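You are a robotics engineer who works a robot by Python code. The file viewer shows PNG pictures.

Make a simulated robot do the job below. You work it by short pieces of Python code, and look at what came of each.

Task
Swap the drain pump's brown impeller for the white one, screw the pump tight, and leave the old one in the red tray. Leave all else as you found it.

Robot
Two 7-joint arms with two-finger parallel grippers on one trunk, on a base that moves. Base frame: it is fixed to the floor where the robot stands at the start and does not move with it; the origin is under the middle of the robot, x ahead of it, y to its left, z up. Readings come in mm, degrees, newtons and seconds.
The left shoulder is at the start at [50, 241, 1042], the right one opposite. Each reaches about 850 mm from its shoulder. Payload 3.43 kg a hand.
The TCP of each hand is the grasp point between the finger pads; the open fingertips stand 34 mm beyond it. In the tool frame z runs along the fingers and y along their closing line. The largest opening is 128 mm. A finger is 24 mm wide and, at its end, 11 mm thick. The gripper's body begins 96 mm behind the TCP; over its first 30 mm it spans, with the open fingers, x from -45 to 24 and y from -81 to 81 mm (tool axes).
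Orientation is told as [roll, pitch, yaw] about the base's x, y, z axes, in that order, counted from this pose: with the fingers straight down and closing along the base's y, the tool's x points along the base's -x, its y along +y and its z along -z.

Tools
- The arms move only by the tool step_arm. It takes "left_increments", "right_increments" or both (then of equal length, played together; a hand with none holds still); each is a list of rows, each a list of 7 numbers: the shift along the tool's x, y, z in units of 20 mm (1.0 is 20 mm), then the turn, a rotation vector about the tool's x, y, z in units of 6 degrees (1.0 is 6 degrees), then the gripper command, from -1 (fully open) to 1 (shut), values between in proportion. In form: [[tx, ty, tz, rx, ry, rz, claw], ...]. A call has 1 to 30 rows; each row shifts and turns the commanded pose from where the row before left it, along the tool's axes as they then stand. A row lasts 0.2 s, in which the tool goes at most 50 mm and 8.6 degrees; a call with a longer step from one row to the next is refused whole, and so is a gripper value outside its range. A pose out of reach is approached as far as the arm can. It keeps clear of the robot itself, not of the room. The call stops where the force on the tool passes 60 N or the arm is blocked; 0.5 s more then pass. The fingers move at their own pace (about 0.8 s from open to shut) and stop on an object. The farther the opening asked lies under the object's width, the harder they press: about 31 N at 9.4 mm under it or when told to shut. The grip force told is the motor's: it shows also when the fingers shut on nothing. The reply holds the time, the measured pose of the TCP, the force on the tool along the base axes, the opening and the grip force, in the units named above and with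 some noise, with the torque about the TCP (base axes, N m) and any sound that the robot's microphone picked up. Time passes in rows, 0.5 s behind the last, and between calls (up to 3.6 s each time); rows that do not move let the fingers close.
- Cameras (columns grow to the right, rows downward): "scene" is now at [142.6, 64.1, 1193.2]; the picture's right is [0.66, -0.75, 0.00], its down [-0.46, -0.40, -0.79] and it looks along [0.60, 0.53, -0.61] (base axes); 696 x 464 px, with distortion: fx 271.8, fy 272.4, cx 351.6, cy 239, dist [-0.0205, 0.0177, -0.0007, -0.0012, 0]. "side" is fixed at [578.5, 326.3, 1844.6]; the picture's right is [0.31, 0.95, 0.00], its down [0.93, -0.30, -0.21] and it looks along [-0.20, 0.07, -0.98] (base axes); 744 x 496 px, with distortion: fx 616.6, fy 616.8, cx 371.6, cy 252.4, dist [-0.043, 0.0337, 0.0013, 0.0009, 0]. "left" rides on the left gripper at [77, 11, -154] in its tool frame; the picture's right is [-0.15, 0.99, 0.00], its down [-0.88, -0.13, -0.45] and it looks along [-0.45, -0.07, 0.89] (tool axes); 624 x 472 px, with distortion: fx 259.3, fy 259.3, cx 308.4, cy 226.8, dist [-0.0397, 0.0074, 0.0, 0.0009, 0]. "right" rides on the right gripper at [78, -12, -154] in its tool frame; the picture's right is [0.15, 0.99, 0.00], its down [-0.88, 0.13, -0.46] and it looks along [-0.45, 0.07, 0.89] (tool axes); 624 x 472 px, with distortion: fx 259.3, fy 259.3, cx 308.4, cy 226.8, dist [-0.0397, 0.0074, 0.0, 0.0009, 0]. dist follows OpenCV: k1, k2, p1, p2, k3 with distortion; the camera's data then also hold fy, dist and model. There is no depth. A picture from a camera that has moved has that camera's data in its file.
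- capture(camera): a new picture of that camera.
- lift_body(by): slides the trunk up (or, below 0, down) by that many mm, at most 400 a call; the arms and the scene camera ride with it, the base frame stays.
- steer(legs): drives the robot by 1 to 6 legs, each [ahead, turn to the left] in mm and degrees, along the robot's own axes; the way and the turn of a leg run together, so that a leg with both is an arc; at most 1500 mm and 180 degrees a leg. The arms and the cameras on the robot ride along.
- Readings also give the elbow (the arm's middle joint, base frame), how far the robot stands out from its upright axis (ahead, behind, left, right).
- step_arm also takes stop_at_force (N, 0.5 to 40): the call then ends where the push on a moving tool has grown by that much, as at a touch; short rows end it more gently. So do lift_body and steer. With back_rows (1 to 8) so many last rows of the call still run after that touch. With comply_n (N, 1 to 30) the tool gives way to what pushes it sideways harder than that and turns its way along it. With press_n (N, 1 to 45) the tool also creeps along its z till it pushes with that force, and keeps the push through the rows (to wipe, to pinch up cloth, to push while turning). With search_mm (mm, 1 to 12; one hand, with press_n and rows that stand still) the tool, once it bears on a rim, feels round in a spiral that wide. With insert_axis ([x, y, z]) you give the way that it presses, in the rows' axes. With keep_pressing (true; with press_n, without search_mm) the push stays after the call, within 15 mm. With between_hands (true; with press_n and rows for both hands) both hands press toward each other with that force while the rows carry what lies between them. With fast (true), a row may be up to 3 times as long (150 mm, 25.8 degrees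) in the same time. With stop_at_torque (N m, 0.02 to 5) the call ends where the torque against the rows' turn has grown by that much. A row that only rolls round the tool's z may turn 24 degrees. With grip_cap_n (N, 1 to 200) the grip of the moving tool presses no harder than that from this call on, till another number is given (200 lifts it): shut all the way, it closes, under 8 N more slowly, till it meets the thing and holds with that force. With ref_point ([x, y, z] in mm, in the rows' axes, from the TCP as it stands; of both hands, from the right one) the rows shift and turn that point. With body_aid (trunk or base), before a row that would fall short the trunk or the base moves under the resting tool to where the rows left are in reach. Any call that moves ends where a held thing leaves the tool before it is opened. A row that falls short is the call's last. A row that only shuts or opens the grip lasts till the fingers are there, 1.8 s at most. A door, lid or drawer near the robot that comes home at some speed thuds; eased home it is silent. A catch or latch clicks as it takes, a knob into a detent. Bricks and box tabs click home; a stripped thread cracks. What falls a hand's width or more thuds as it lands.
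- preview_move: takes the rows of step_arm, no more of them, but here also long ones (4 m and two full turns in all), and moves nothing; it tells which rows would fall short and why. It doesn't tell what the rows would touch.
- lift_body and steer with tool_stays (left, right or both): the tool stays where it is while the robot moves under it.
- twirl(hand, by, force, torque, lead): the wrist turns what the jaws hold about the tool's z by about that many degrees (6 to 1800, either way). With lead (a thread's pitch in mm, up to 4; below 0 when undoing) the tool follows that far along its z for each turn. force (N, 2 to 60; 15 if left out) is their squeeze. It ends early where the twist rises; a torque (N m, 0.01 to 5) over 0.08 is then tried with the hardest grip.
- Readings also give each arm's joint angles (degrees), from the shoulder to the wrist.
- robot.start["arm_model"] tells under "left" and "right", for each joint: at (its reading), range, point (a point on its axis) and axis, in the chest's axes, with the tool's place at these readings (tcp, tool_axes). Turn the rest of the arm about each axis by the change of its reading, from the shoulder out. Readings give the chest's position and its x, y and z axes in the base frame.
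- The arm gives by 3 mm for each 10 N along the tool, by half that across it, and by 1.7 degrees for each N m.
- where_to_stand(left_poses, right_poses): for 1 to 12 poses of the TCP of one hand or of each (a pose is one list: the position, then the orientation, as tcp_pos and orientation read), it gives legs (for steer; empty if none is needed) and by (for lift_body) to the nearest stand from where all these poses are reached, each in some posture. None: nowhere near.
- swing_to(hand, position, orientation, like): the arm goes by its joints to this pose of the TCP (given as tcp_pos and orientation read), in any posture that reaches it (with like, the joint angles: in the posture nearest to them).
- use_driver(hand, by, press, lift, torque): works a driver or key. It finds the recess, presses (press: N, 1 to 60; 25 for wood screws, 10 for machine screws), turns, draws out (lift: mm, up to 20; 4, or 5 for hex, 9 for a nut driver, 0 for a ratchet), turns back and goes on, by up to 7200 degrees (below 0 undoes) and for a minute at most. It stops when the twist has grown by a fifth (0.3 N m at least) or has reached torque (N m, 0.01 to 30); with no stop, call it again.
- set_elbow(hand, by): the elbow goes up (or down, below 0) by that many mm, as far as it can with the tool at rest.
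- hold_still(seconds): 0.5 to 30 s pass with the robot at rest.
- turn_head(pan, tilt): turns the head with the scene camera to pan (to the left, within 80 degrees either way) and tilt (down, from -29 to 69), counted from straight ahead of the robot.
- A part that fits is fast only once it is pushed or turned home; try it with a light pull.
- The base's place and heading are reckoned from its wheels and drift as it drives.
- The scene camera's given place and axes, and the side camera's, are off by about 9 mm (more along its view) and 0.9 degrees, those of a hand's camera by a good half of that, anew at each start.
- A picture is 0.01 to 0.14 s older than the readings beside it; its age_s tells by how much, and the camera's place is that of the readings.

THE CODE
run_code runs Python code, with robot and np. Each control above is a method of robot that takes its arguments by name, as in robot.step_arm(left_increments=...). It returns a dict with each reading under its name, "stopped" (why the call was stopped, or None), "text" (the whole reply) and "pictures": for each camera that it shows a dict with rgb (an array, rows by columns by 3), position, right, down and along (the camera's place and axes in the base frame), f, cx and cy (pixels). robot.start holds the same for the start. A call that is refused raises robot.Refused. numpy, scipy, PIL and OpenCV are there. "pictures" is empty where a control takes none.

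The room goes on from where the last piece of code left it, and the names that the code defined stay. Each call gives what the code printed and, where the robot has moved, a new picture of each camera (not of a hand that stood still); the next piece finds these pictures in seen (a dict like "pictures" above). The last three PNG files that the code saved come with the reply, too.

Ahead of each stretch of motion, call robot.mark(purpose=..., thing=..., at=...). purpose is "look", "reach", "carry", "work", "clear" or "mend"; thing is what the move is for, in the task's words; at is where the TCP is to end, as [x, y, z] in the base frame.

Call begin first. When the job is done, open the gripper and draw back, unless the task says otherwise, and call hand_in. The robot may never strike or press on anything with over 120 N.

Request:
begin()

```text
The code runs in /workdir/runs/start0.
clock: 0.0
left_tcp_pos: [269.9, 417.0, 1080.1]
left_orientation: [0.0, 0.0, 0.0]
left_force: [-0.1, -0.3, -0.1]
left_ft_torque: [-0.01, 0.0, 0.01]
left_grip_width: 128.0
left_finger_force: 0.0
left_joint angles: [23.3, 124.6, 6.7, 107.5, 132.2, -107.5, 19.0]
left_elbow: [-2.7, 494.1, 1212.6]
right_tcp_pos: [372.8, 5.3, 1036.0]
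right_orientation: [-0.1, 0.1, 0.0]
right_force: [-0.5, -0.8, -0.4]
right_ft_torque: [0.04, -0.03, -0.02]
right_grip_width: 128.0
right_finger_force: 0.1
right_joint angles: [106.7, 7.5, -66.5, 88.1, -72.6, 115.2, -91.9]
right_elbow: [345.2, -260.5, 1137.7]
trunk travel left (down, up): [-213.0, 188.0]
robot x, y, heading: [-2.8, 3.3, -0.2]
stands out: [420.0, 280.0, 566.0, 327.0]
chest position: [0.2, 1.4, 1042.2]
chest axes: [[1.0, 0.0, 0.0], [0.0, 1.0, 0.0], [0.0, 0.0, 1.0]]
head pan, tilt: [41.4, 37.4]
at 0 s; pictures: scene, right, left, side
```

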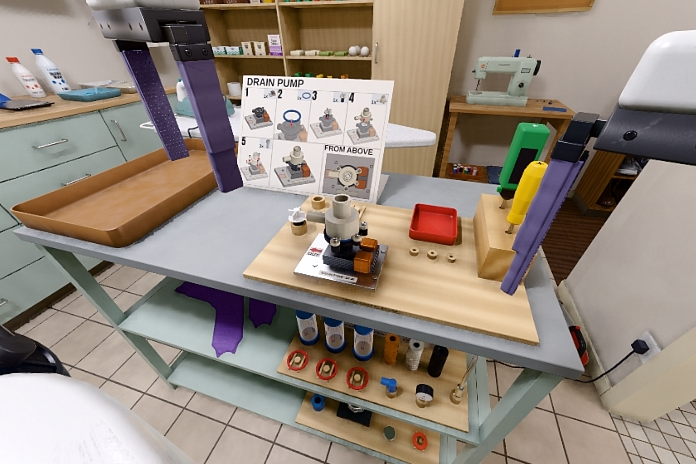

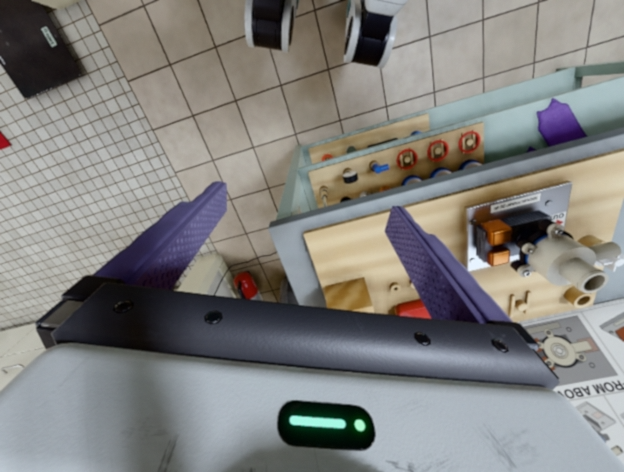

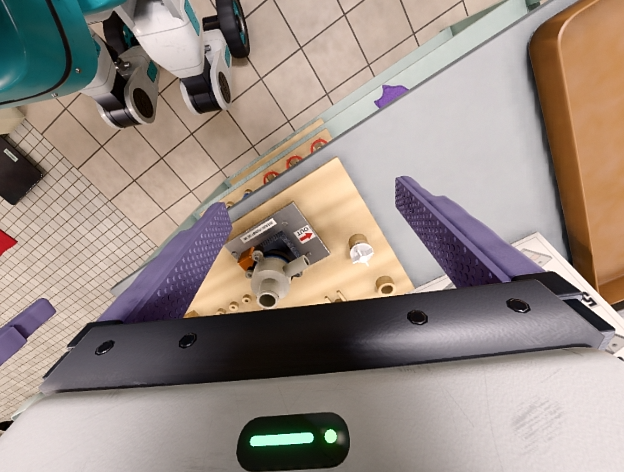

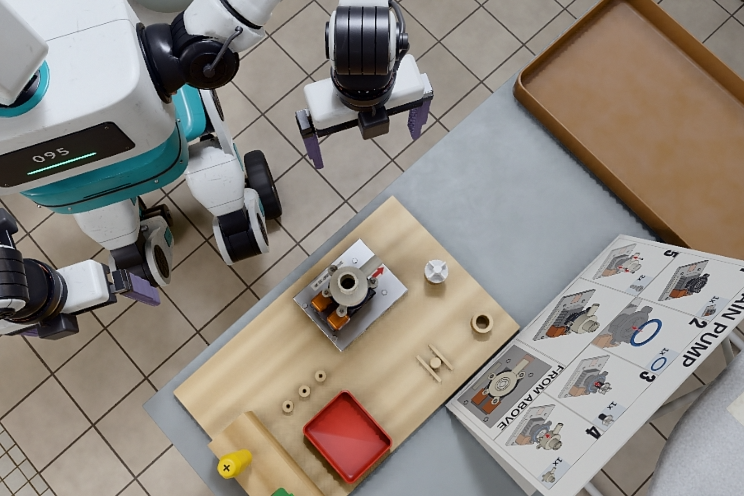

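```python
from PIL import Image
import cv2, os
print(robot.start.keys())
P=robot.start['pictures']
for k,v in P.items(): print(k,{a:(b if a!='rgb' else b.shape) for a,b in v.items()})
def crop(p,box,s,name,rot=0):
    im=Image.fromarray(p['rgb']).crop(box)
    im=im.resize((int(im.width*s),int(im.height*s)),Image.BICUBIC)
    if rot: im=im.rotate(rot,expand=True,resample=Image.BICUBIC)
    im.save(name)
crop(P['scene'],(230,65,400,210),6,'a.png')
crop(P['side'],(440,220,744,496),4,'b.png',rot=125)
crop(P['scene'],(270,170,470,310),6,'c.png')
print(robot.start['arm_model'])
```

```text
dict_keys(['stopped', 'text', 'clock', 'left_tcp_pos', 'left_orientation', 'left_force', 'left_ft_torque', 'left_grip_width', 'left_finger_force', 'left_joint angles', 'left_elbow', 'right_tcp_pos', 'right_orientation', 'right_force', 'right_ft_torque', 'right_grip_width', 'right_finger_force', 'right_joint angles', 'right_elbow', 'trunk travel left (down, up)', 'robot x, y, heading', 'stands out', 'chest position', 'chest axes', 'head pan, tilt', 'pictures', 'arm_model'])
scene {'position': array([ 142.6,   64.1, 1193.2]), 'right': array([ 0.6618, -0.7497,  0.    ]), 'down': array([-0.4551, -0.4018, -0.7947]), 'along': array([ 0.5957,  0.5259, -0.6071]), 'f': 271.8, 'cx': 351.6, 'cy': 239.0, 'fy': 272.4, 'dist': array([-0.0205,  0.0177, -0.0007, -0.0012,  0.    ]), 'model': 'radial', 'age_s': 0.093, 'rgb': (464, 696, 3)}
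right {'position': array([ 294.7,   -6.7, 1188.5]), 'right': array([-1.461e-01,  9.892e-01, -4.000e-04]), 'down': array([0.8804, 0.1303, 0.4558]), 'along': array([ 0.451 ,  0.0663, -0.89  ]), 'f': 259.3, 'cx': 308.4, 'cy': 226.8, 'fy': 259.3, 'dist': array([-0.0397,  0.0074,  0.    ,  0.0009,  0.    ]), 'model': 'radial', 'age_s': 0.087, 'rgb': (472, 624, 3)}
left {'position': array([ 192.5,  429.2, 1234.5]), 'right': array([ 1.457e-01,  9.893e-01, -1.000e-04]), 'down': array([ 0.8795, -0.1295,  0.458 ]), 'along': array([ 0.453 , -0.0669, -0.889 ]), 'f': 259.3, 'cx': 308.4, 'cy': 226.8, 'fy': 259.3, 'dist': array([-0.0397,  0.0074,  0.    ,  0.0009,  0.    ]), 'model': 'radial', 'age_s': 0.107, 'rgb': (472, 624, 3)}
side {'position': array([ 578.5,  326.3, 1844.6]), 'right': array([0.3118, 0.9502, 0.    ]), 'down': array([ 0.9286, -0.3047, -0.2116]), 'along': array([-0.201 ,  0.066 , -0.9774]), 'f': 616.6, 'cx': 371.6, 'cy': 252.4, 'fy': 616.8, 'dist': array([-0.043 ,  0.0337,  0.0013,  0.0009,  0.    ]), 'model': 'radial', 'age_s': 0.094, 'rgb': (496, 744, 3)}
{'left': {'at': [23.28, 124.57, 6.68, 107.47, 132.22, -107.53, 19.0], 'range': [[-66.0, 170.0], [-23.0, 147.0], [-147.0, 147.0], [2.0, 144.0], [-164.0, 164.0], [-115.0, 115.0], [-172.0, 172.0]], 'point': [[50.0, 176.7, 0.0], [50.0, 241.1, 0.0], [29.1, 317.7, 48.5], [-2.0, 495.1, 171.2], [85.5, 480.6, 213.0], [269.4, 417.4, 274.6], [269.4, 417.4, 219.6]], 'axis': [[0.0, -1.0, 0.0], [0.9186, 0.0, 0.3953], [0.2243, -0.8234, -0.5212], [0.4301, 0.5636, -0.7053], [-0.9015, 0.3102, -0.3019], [-0.325, -0.9457, -0.0011], [-0.001, -0.0008, 1.0]], 'slides': [False, False, False, False, False, False, False], 'tcp': [269.6, 417.5, 38.6], 'tool_axes': [[-1.0, -0.0006, -0.001], [-0.0006, 1.0, 0.0008], [0.001, 0.0008, -1.0]]}, 'right':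 {'at': [106.72, 7.46, -66.5, 88.1, -72.56, 115.16, -91.95], 'range': [[-66.0, 170.0], [-23.0, 147.0], [-147.0, 147.0], [2.0, 144.0], [-164.0, 164.0], [-115.0, 115.0], [-172.0, 172.0]], 'point': [[50.0, -176.8, 0.0], [50.0, -241.2, 0.0], [138.3, -253.2, 26.5], [344.4, -263.2, 96.7], [366.3, -179.6, 143.0], [372.6, 4.9, 229.8], [372.6, 4.9, 174.8]], 'axis': [[0.0, -1.0, 0.0], [0.2876, 0.0, -0.9577], [0.9496, -0.1299, 0.2852], [-0.3134, -0.3953, 0.8634], [0.0308, 0.9045, 0.4253], [-0.9994, 0.0341, 0.0], [0.0, 0.0001, -1.0]], 'slides': [False, False, False, False, False, False, False], 'tcp': [372.6, 5.0, -6.2], 'tool_axes': [[-1.0, 0.0001, 0.0], [0.0001, 1.0, 0.0001], [0.0, 0.0001, -1.0]]}}
at 0 s; pictures: a.png, b.png, c.png
```

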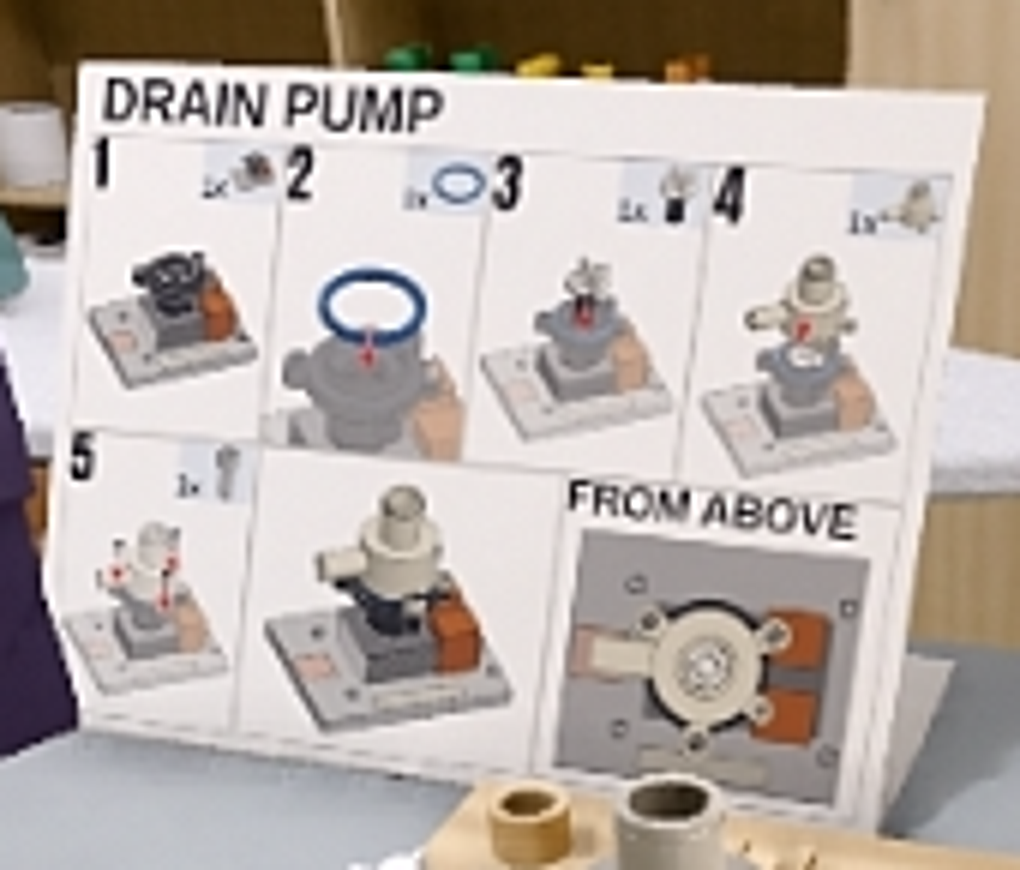

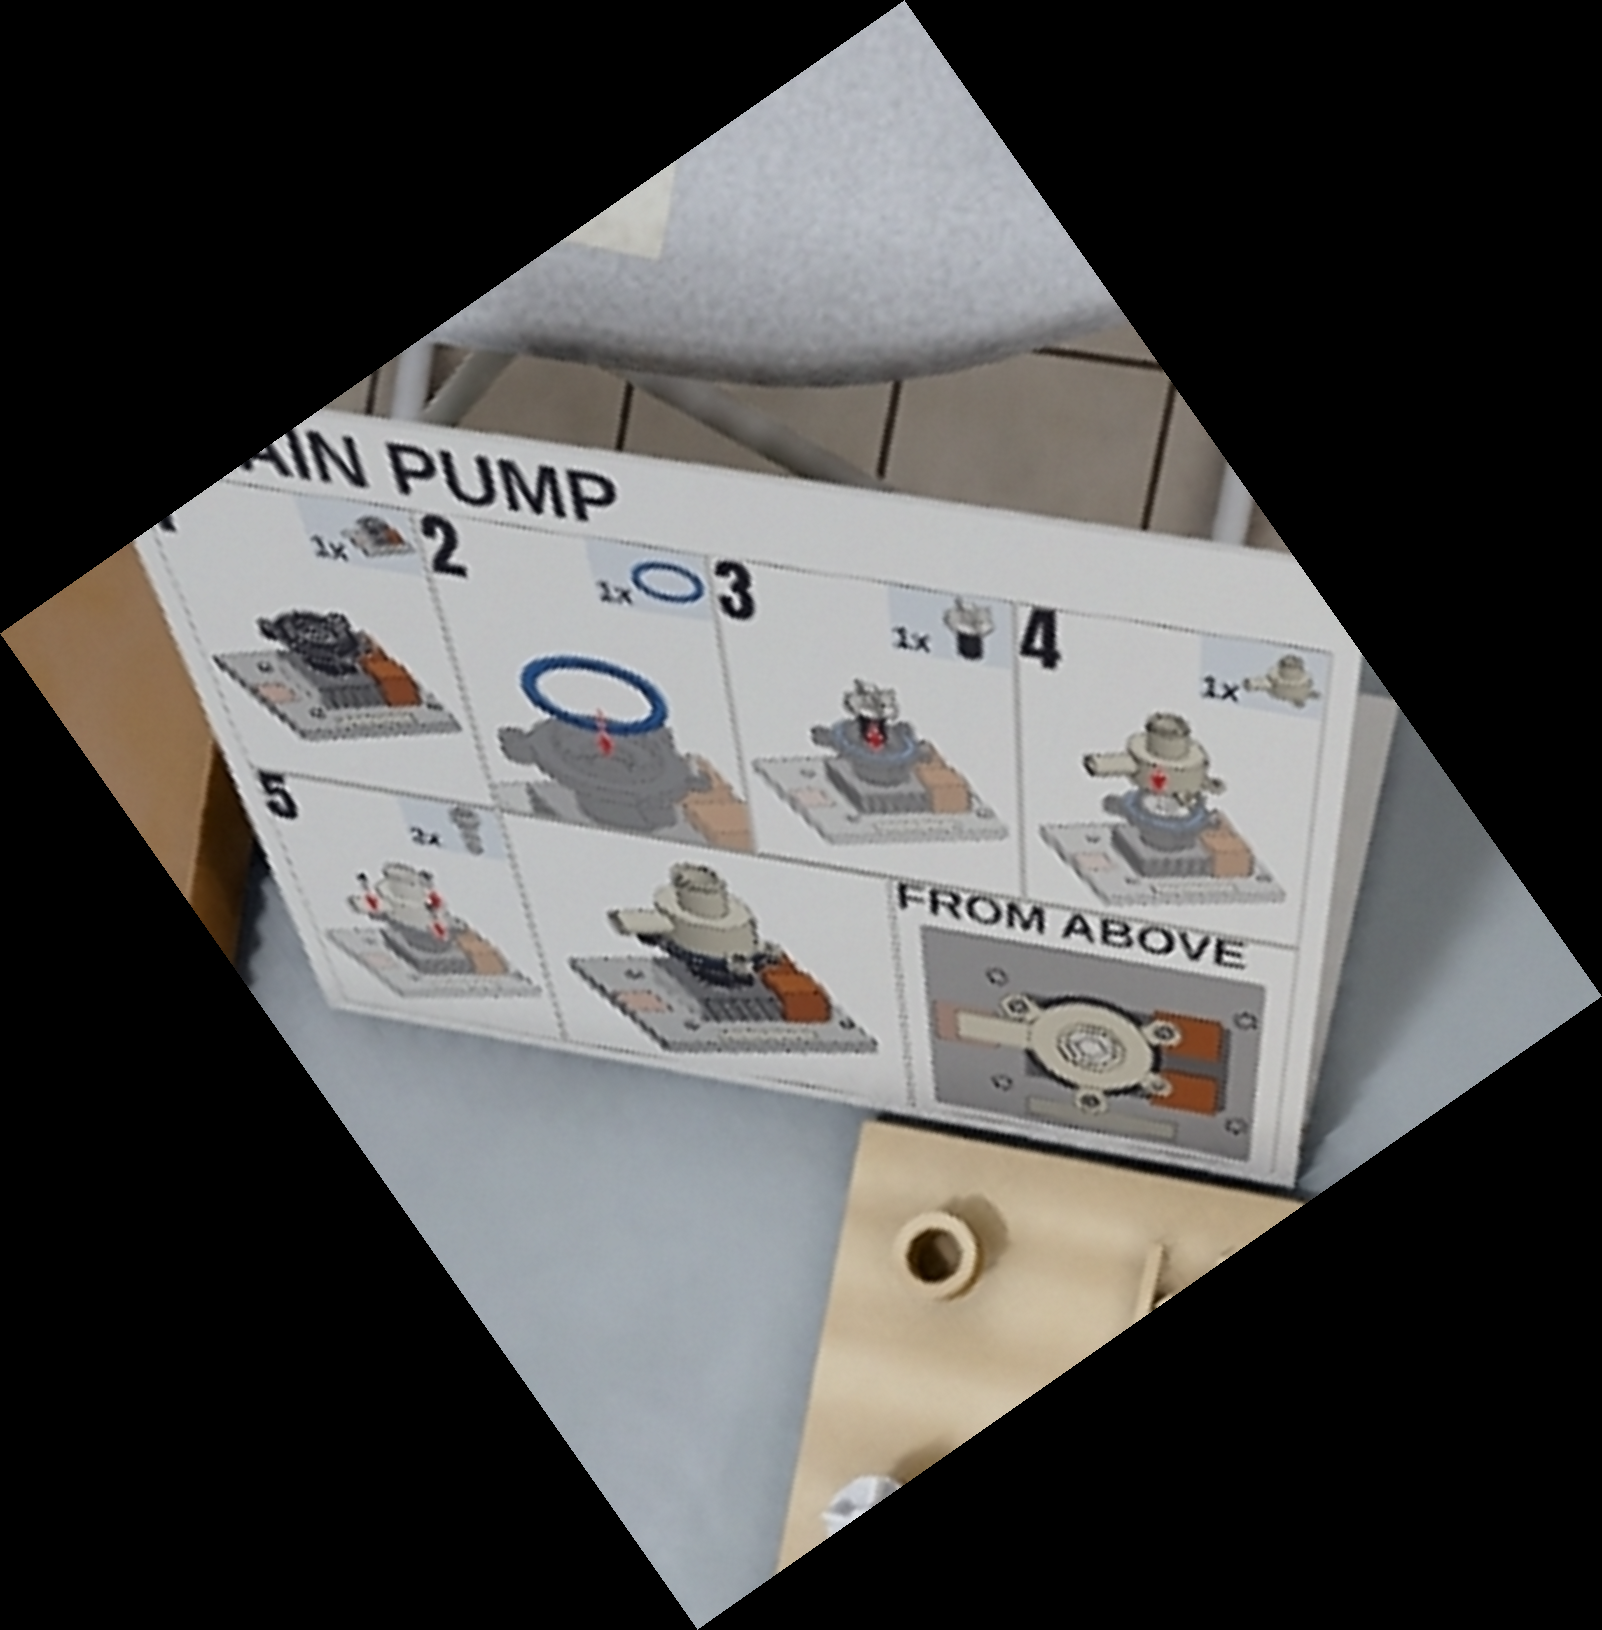

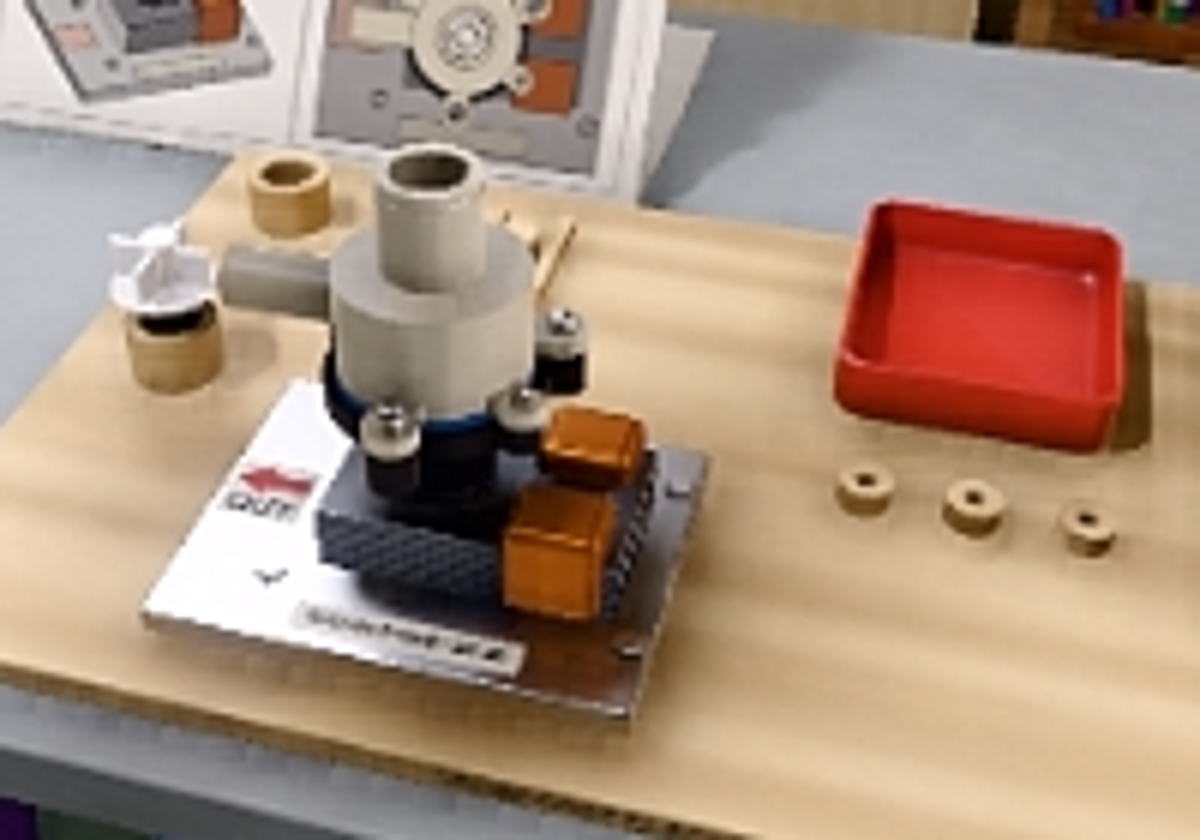

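```python
def cap(cam,n=6):
    ims=[];p=None
    for i in range(n):
        r=robot.capture(camera=cam); p=r['pictures'][cam]; ims.append(p['rgb'].astype(float))
    q=dict(p); q['rgb']=np.clip(np.mean(ims,0)+.5,0,255).astype(np.uint8); 
    return q
r=robot.capture(camera='side'); print(r['text'])
S={c:cap(c) for c in ['scene','side','left','right']}
crop(S['side'],(280,225,510,400),6,'a.png')
crop(S['scene'],(455,100,605,310),6,'b.png')
crop(S['side'],(160,350,420,496),5,'c.png')
```

```text
taken
at 0 s; pictures: a.png, b.png, c.png
```

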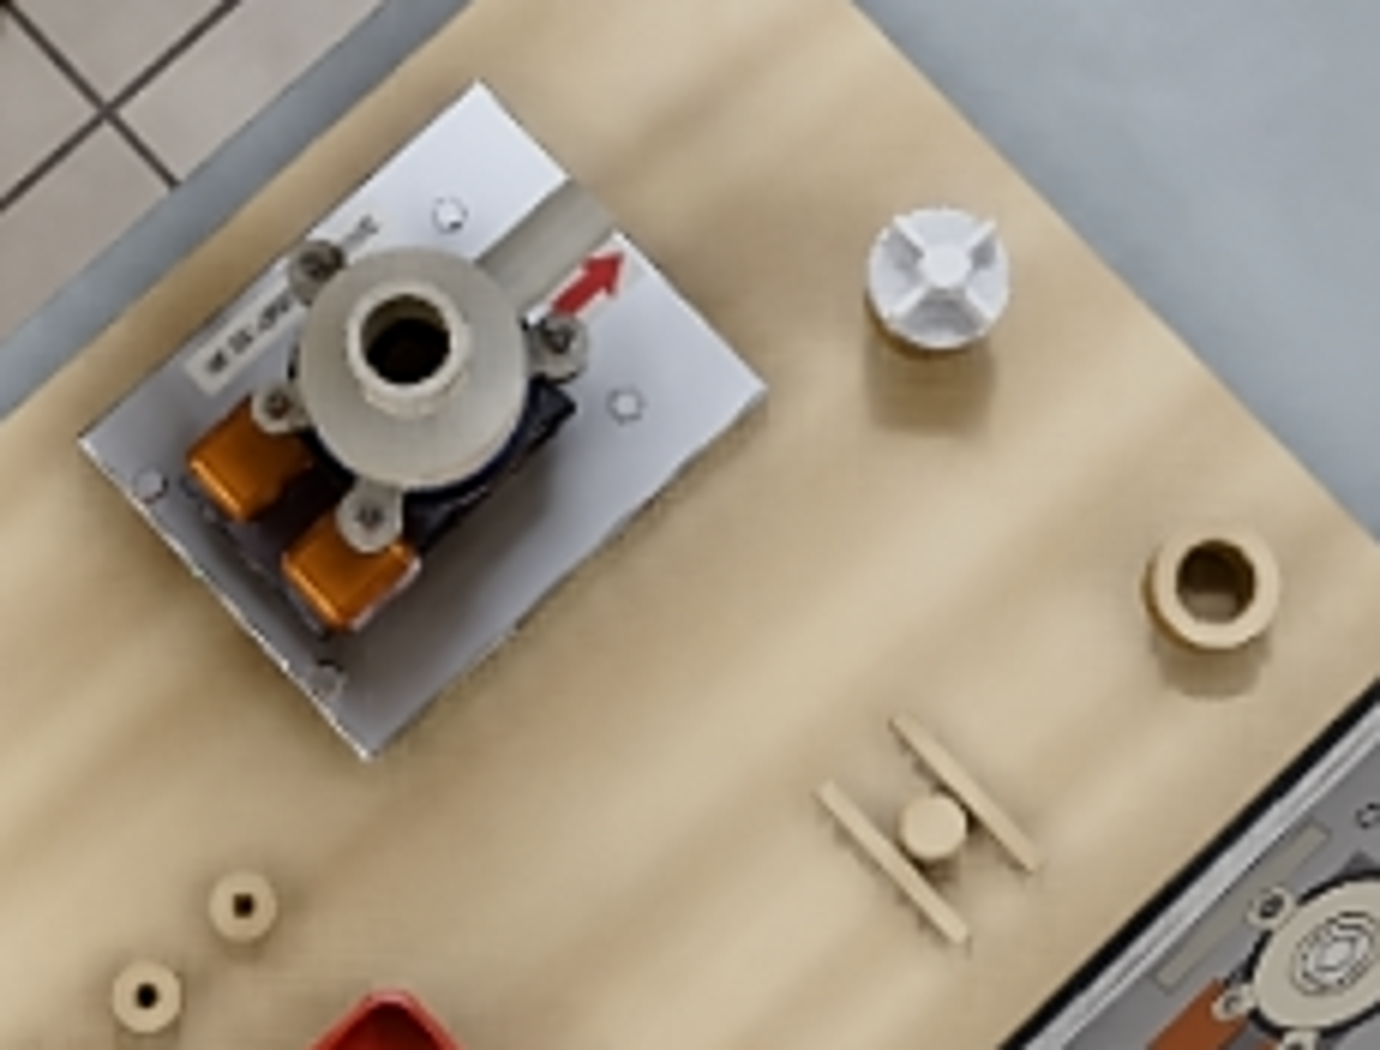

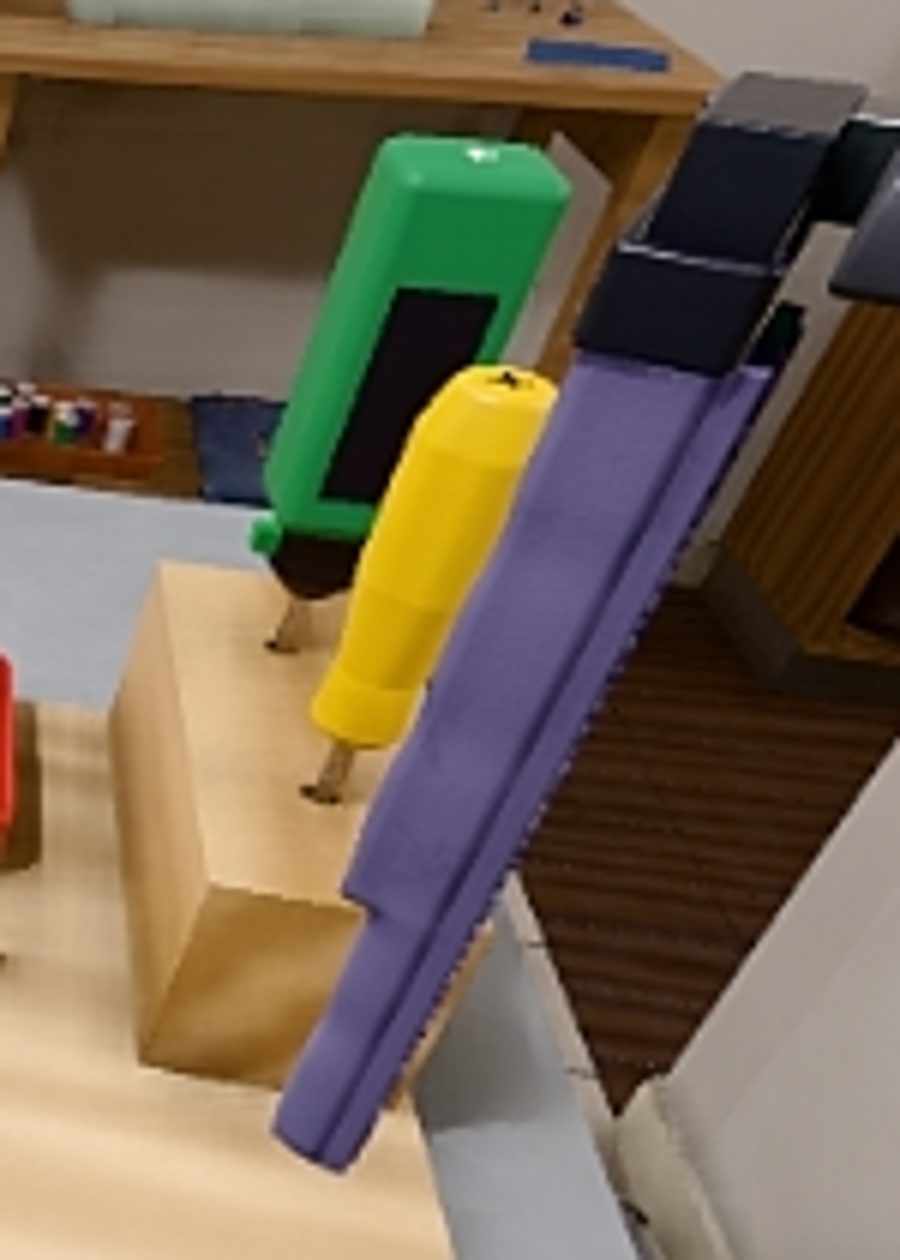

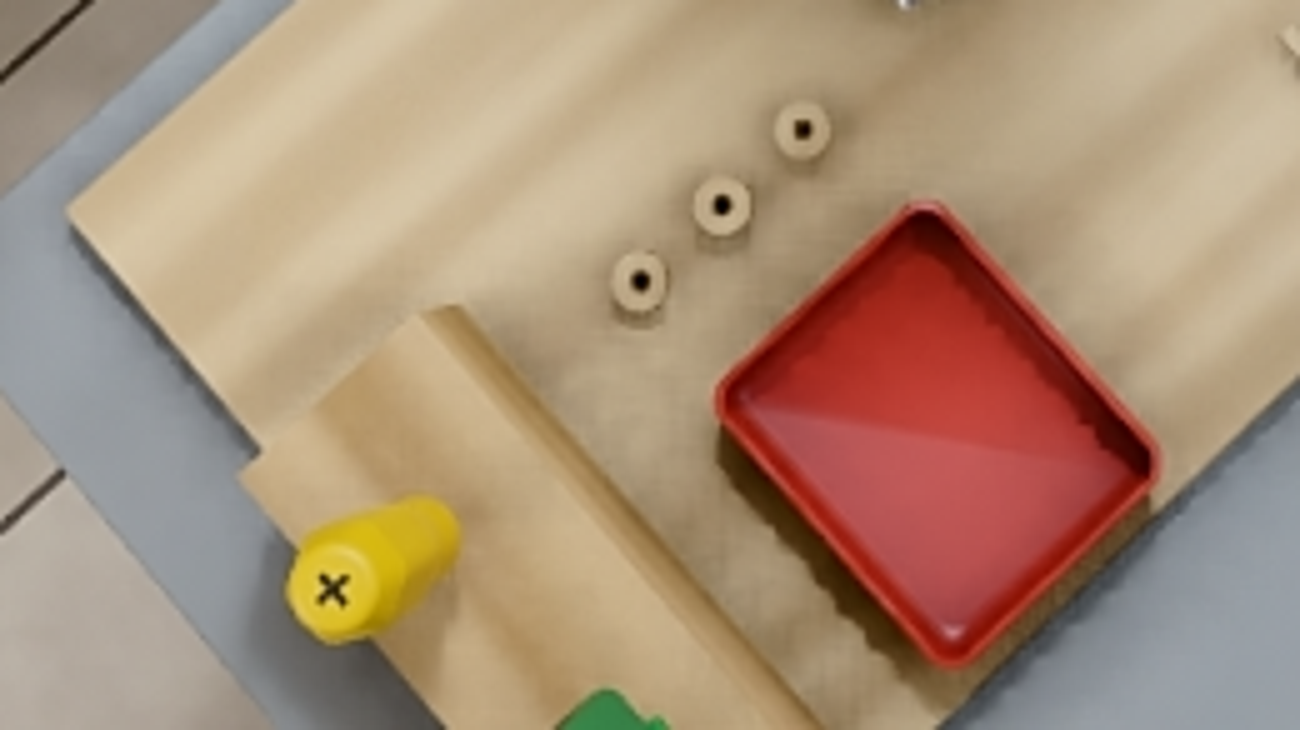

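```python
crop(S['left'],(205,185,415,325),6,'a.png')
crop(S['right'],(450,170,624,330),7,'b.png')
crop(S['side'],(295,245,395,335),12,'c.png')
```

```text
at 0 s; pictures: a.png, b.png, c.png
```

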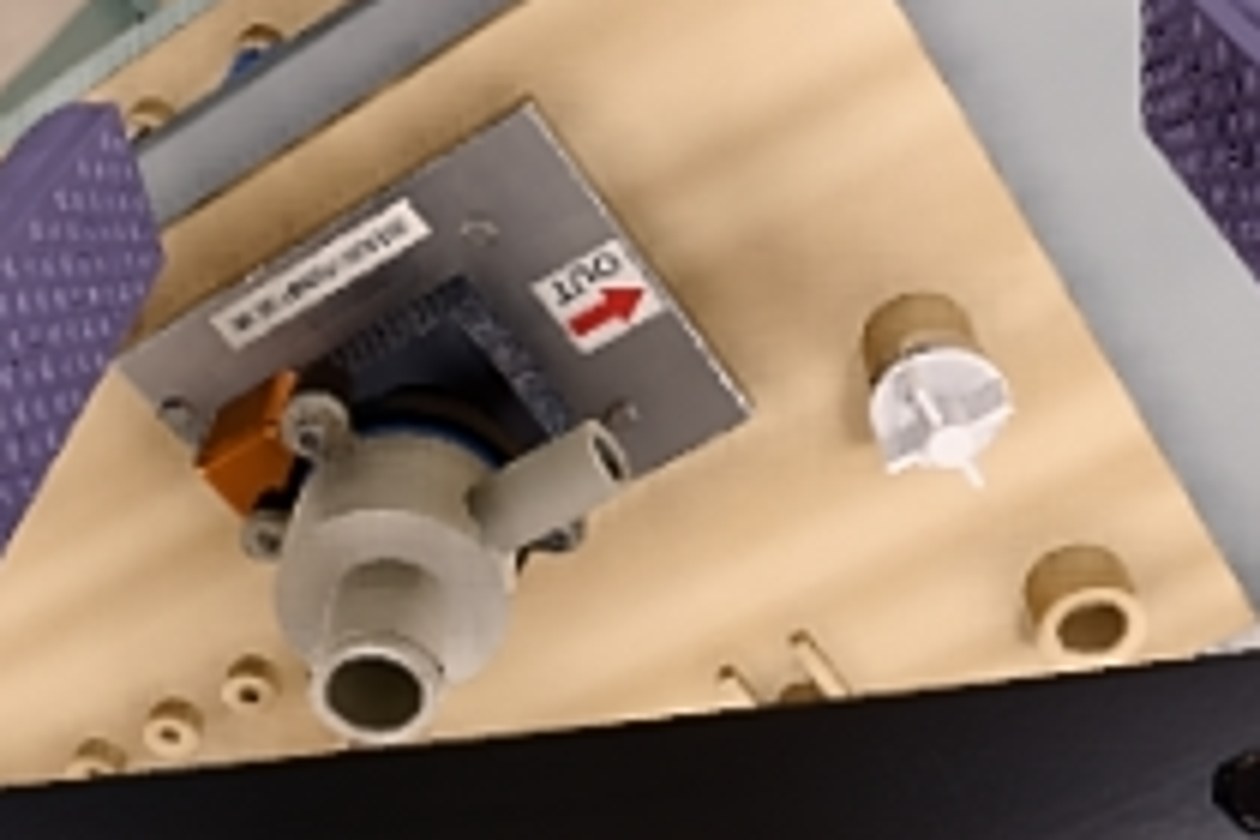

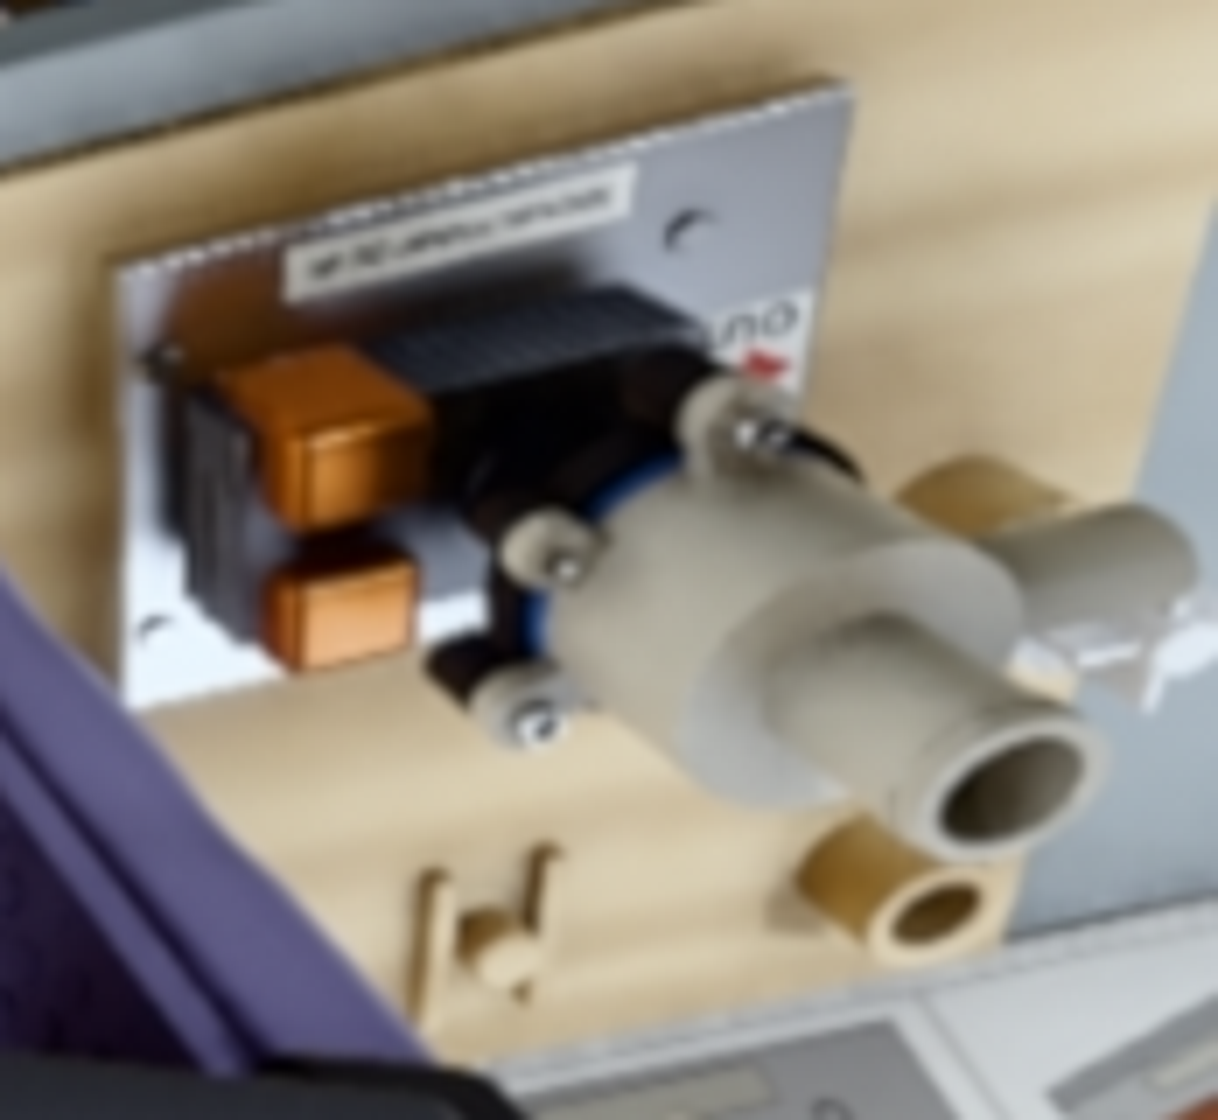

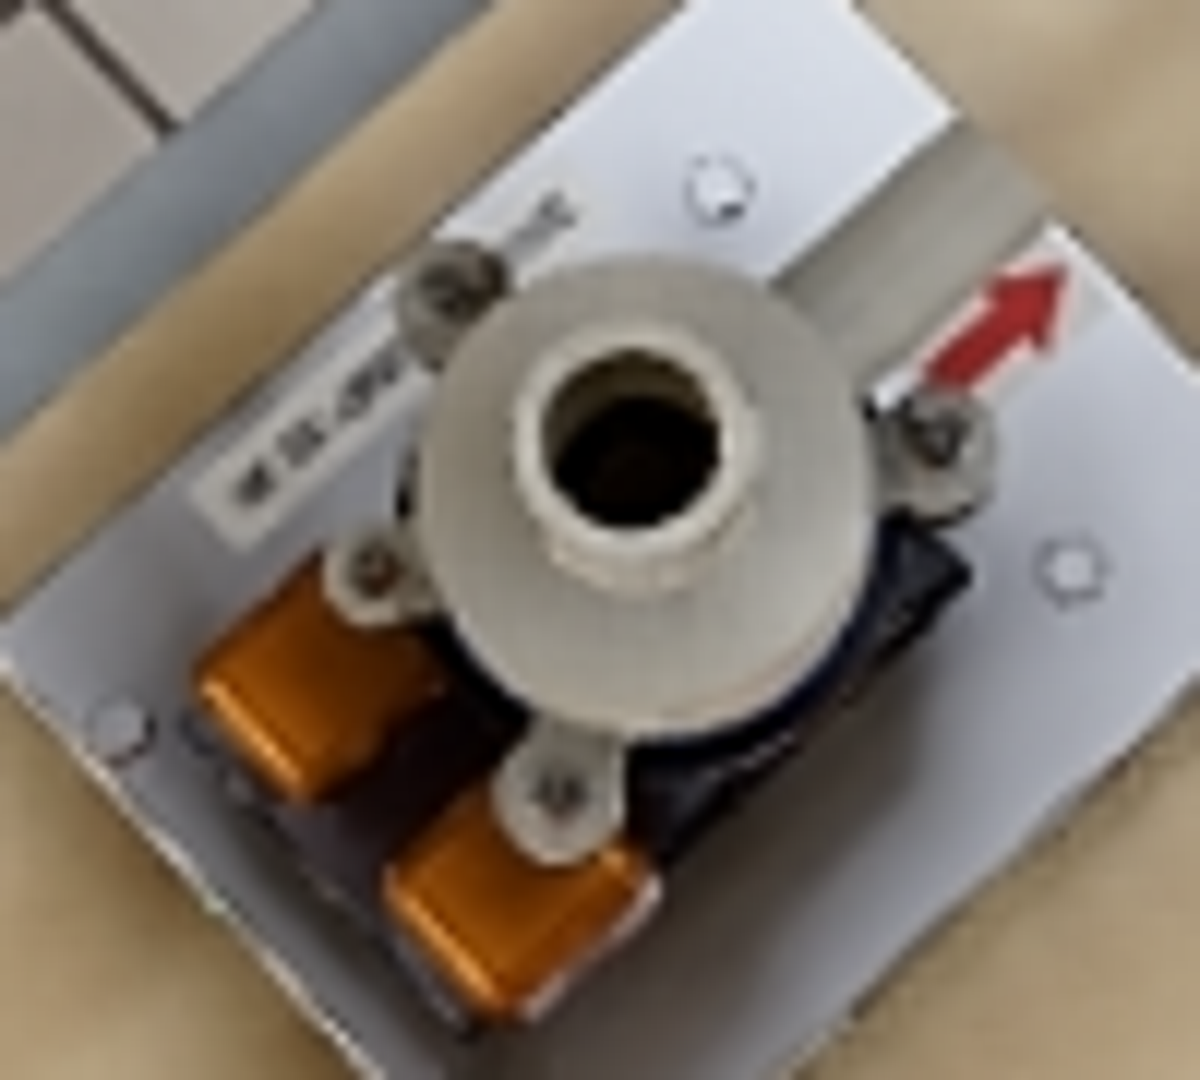

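```python
from scipy.spatial.transform import Rotation as Rot
from scipy.optimize import least_squares
np.set_printoptions(precision=2,suppress=True,linewidth=150)
def Kof(p): return np.array([[p['f'],0,p['cx']],[0,p['fy'],p['cy']],[0,0,1.]])
def Rof(p):
    R=np.array([p['right'],p['down'],p['along']]).T
    u,s,vt=np.linalg.svd(R); return u@vt
def ray(p,uv):
    n=cv2.undistortPointsIter(np.array([[uv]],float),Kof(p),np.array(p['dist'],float),None,None,(3,50,1e-9))[0,0]
    d=Rof(p)@np.array([n[0],n[1],1.]); return np.array(p['position'],float),d/np.linalg.norm(d)
def proj(p,X):
    X=np.atleast_2d(np.array(X,float)); c=(X-p['position'])@Rof(p)
    x=c[:,0]/c[:,2];y=c[:,1]/c[:,2];k1,k2,p1,p2,k3=p['dist'];r2=x*x+y*y
    f=1+k1*r2+k2*r2*r2+k3*r2**3
    xd=x*f+2*p1*x*y+p2*(r2+2*x*x);yd=y*f+p1*(r2+2*y*y)+2*p2*x*y
    return np.stack([p['f']*xd+p['cx'],p['fy']*yd+p['cy']],1).squeeze()
def atz(p,uv,z):
    o,d=ray(p,uv); return o+d*(z-o[2])/d[2]
def tri(obs):
    A=np.zeros((3,3));b=np.zeros(3)
    for p,uv in obs:
        o,d=ray(p,uv);M=np.eye(3)-np.outer(d,d);A+=M;b+=M@o
    X=np.linalg.solve(A,b)
    return X,[np.round(proj(p,X)-uv,1) for p,uv in obs]
def c2p(x0,y0,s): return lambda u,v:(x0+u/s-.5,y0+v/s-.5)
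sd=c2p(280,225,6); sc=c2p(270,170,6); lf=c2p(205,185,6); rt=c2p(450,170,7); sd2=c2p(160,350,5); sc2=c2p(455,100,6); sd3=c2p(295,245,12)
O={
'inlet':{'side':sd3(633,437),'scene':sc(429,171),'left':lf(374,692),'right':rt(1012,785)},
'plFL':{'side':sd(479,80),'scene':sc(143,611),'left':lf(530,101),'right':rt(853,90)},
'plFR':{'side':sd(79,438),'scene':sc(632,714),'right':rt(114,270)},
'plBL':{'side':sd(768,386),'left':lf(753,413)},
'plBR':{'side':sd(370,760),'scene':sc(709,454)},
'h1':{'side':sd(243,905),'scene':sc(865,481),'left':lf(248,694)},
'h2':{'side':sd(146,996),'scene':sc(974,499),'left':lf(171,735)},
'h3':{'side':sd2(641,281),'scene':sc(1089,519)},
'cup':{'side':sd(1216,581),'scene':sc(289,172),'left':lf(1091,626),'right':rt(937,912)},
'white':{'side':sd(943,265),'scene':sc(158,236),'left':lf(950,449)},
'sF':{'side':sd3(455,287),'scene':sc(390,415),'left':lf(310,432),'right':rt(768,433)},
'sR':{'side':sd3(558,792),'scene':sc(563,319),'right':rt(542,725)},
'pin':{'side':sd3(375,571),'scene':sc(524,396),'right':rt(566,567)},
'yel':{'side':sd2(333,590),'scene':sc2(508,379)},
'peg':{'side':sd(933,827),'right':rt(508,962)},
'blkFL':{'side':sd2(420,316),'scene':sc2(212,885)},
}
for k,o in O.items():
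    X,e=tri([(S[c],np.array(uv)) for c,uv in o.items()]); print(k,X,e)
```

```text
inlet [428.19 338.35 971.07] [array([-0.3,  0.5]), array([0.6, 2.4]), array([0.3, 0.2]), array([4.6, 2.2])]
plFL [343.29 381.94 841.51] [array([0. , 0.7]), array([1. , 0.5]), array([0.3, 0.1]), array([ 2.5, -1.1])]
plFR [405.91 245.23 842.41] [array([-1. ,  1.6]), array([-0.8,  0.9]), array([1.8, 0.3])]
plBL [449.22 430.44 845.19] [array([-0.1,  0. ]), array([0.1, 0. ])]
plBR [512.78 295.5  848.72] [array([-0.7,  0.8]), array([-0.8, -0.1])]
h1 [538.49 251.2  843.74] [array([-1.,  1.]), array([-1.6,  0.4]), array([-0.2,  0.8])]
h2 [553.39 219.57 843.69] [array([-1.1,  1.3]), array([-2.1,  0.6]), array([-0.4,  1. ])]
h3 [568.17 186.92 846.37] [array([-2.2,  1.8]), array([-2.3, -0.3])]
cup [538.42 526.45 855.45] [array([0.2, 0.4]), array([0.3, 2. ]), array([-0.2,  0.5]), array([3.3, 1.7])]
white [437.83 480.72 892.78] [array([ 0.4, -1.2]), array([0.7, 0.4]), array([0.1, 0.6])]
sF [393.45 322.81 916.22] [array([-0.7,  0.7]), array([0.4, 1.5]), array([0.7, 0.7]), array([3.1, 0.1])]
sR [459.73 315.98 917.31] [array([-0.5,  1. ]), array([-0. ,  1.7]), array([2.9, 1.5])]
pin [425.8  302.34 915.31] [array([-0.4,  1.2]), array([-0.1,  1.3]), array([2.7, 0.7])]
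yel [ 618.26  116.39 1037.75] [array([-3.9,  2.2]), array([-4.2,  0.2])]
peg [576.31 433.68 841.17] [array([-0.2,  0.8]), array([ 0.7, -0.4])]
blkFL [558.22 128.41 906.49] [array([-3.3,  2.1]), array([-3.7, -0.4])]
at 0 s; pictures: none, as the robot has not moved
```

```python
th=np.radians(24.6); U=np.array([np.cos(th),np.sin(th),0]); V=np.array([-np.sin(th),np.cos(th),0]); Z=np.array([0,0,1.])
T=lambda X: np.array([X@U,X@V,X[2]])
B=lambda u,v,z: u*U+v*V+z*Z
print('table corner',T(tri([(S['side'],np.array([143,405])),(S['scene'],np.array([584,370])),(S['right'],np.array([270,227]))])[0]))
print('board FR',T(tri([(S['side'],np.array(sd2(66,210))),(S['scene'],np.array([539,342])),(S['right'],np.array([304,234]))])[0]))
print('board FL',T(tri([(S['side'],np.array([392,195])),(S['scene'],np.array([243,273])),(S['left'],np.array([338,158]))])[0]))
for uv in [(281,215),(262,255),(168,285),(255,150)]:
    print('wheel',atz(S['side'],uv,80),np.linalg.norm(atz(S['side'],uv,80)[:2]))
for uv in [(222,110),(190,110),(140,126),(245,55)]:
    print('wheelL',atz(S['left'],uv,80),np.linalg.norm(atz(S['left'],uv,80)[:2]))
for k,o in O.items():
    X,e=tri([(S[c],np.array(uv)) for c,uv in o.items()]); print(k,T(X))
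yh=atz(S['scene'],sc2(322,793),906); gh=atz(S['scene'],sc2(282,645),906); print(T(yh),T(gh))
def onvert(p,uv,xy):
    o,d=ray(p,uv); t=((np.array(xy[:2])-o[:2])@d[:2])/(d[:2]@d[:2]); return o+t*d
for uv in [(482,153),(305,600),(320,540),(262,535)]: print(T(onvert(S['scene'],sc2(*uv),gh)))
print('sheet',T(tri([(S['side'],np.array([446,405])),(S['scene'],np.array([376,204]))])[0]))
print(T(atz(S['scene'],(394,81),1050)),T(atz(S['scene'],(243,75),1050)))
crop(S['scene'],(485,115,565,245),10,'a.png')
crop(S['side'],(250,470,320,496),14,'b.png')
```

```text
table corner [ 429.12 -243.56  822.87]
board FR [ 449.28 -191.34  834.25]
board FL [450.71 300.33 831.53]
wheel [ 23.53 225.06  80.  ] 226.28217075451903
wheel [122.74 137.83  80.  ] 184.56085339546928
wheel [ 122.74 -147.67   80.  ] 192.01796492823
wheel [-198.77  207.24   80.  ] 287.15187169926435
wheelL [195.22  69.62  80.  ] 207.26318367126157
wheelL [174.18 -61.77  80.  ] 184.81014305984505
wheelL [ 199.44 -296.41   80.  ] 357.26135241143726
wheelL [ 21.6  211.01  80.  ] 212.11087823471271
inlet [530.17 129.39 971.07]
plFL [471.13 204.37 841.51]
plFR [471.15  54.   842.41]
plBL [587.63 204.37 845.19]
plBR [589.24  55.22 848.72]
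h1 [594.18   4.23 843.74]
h2 [594.57 -30.72 843.69]
h3 [594.41 -66.56 846.37]
cup [708.7  254.54 855.45]
white [598.21 254.82 892.78]
sF [492.12 129.73 916.22]
sR [549.53  95.92 917.31]
pin [513.01  97.65 915.31]
yel [ 610.59 -151.54 1037.75]
peg [704.53 154.41 841.17]
blkFL [ 561.01 -115.62  906.49]
[ 619.31 -158.13  906.  ] [ 710.17 -157.99  906.  ]
[ 709.47 -160.42 1067.78]
[ 709.72 -159.56  924.05]
[ 710.35 -157.36  945.77]
[ 714.48 -140.78  943.12]
sheet [764.66 119.58 836.43]
[1292.97  179.84 1050.  ] [1278.94  810.56 1050.  ]
at 0 s; pictures: a.png, b.png
```

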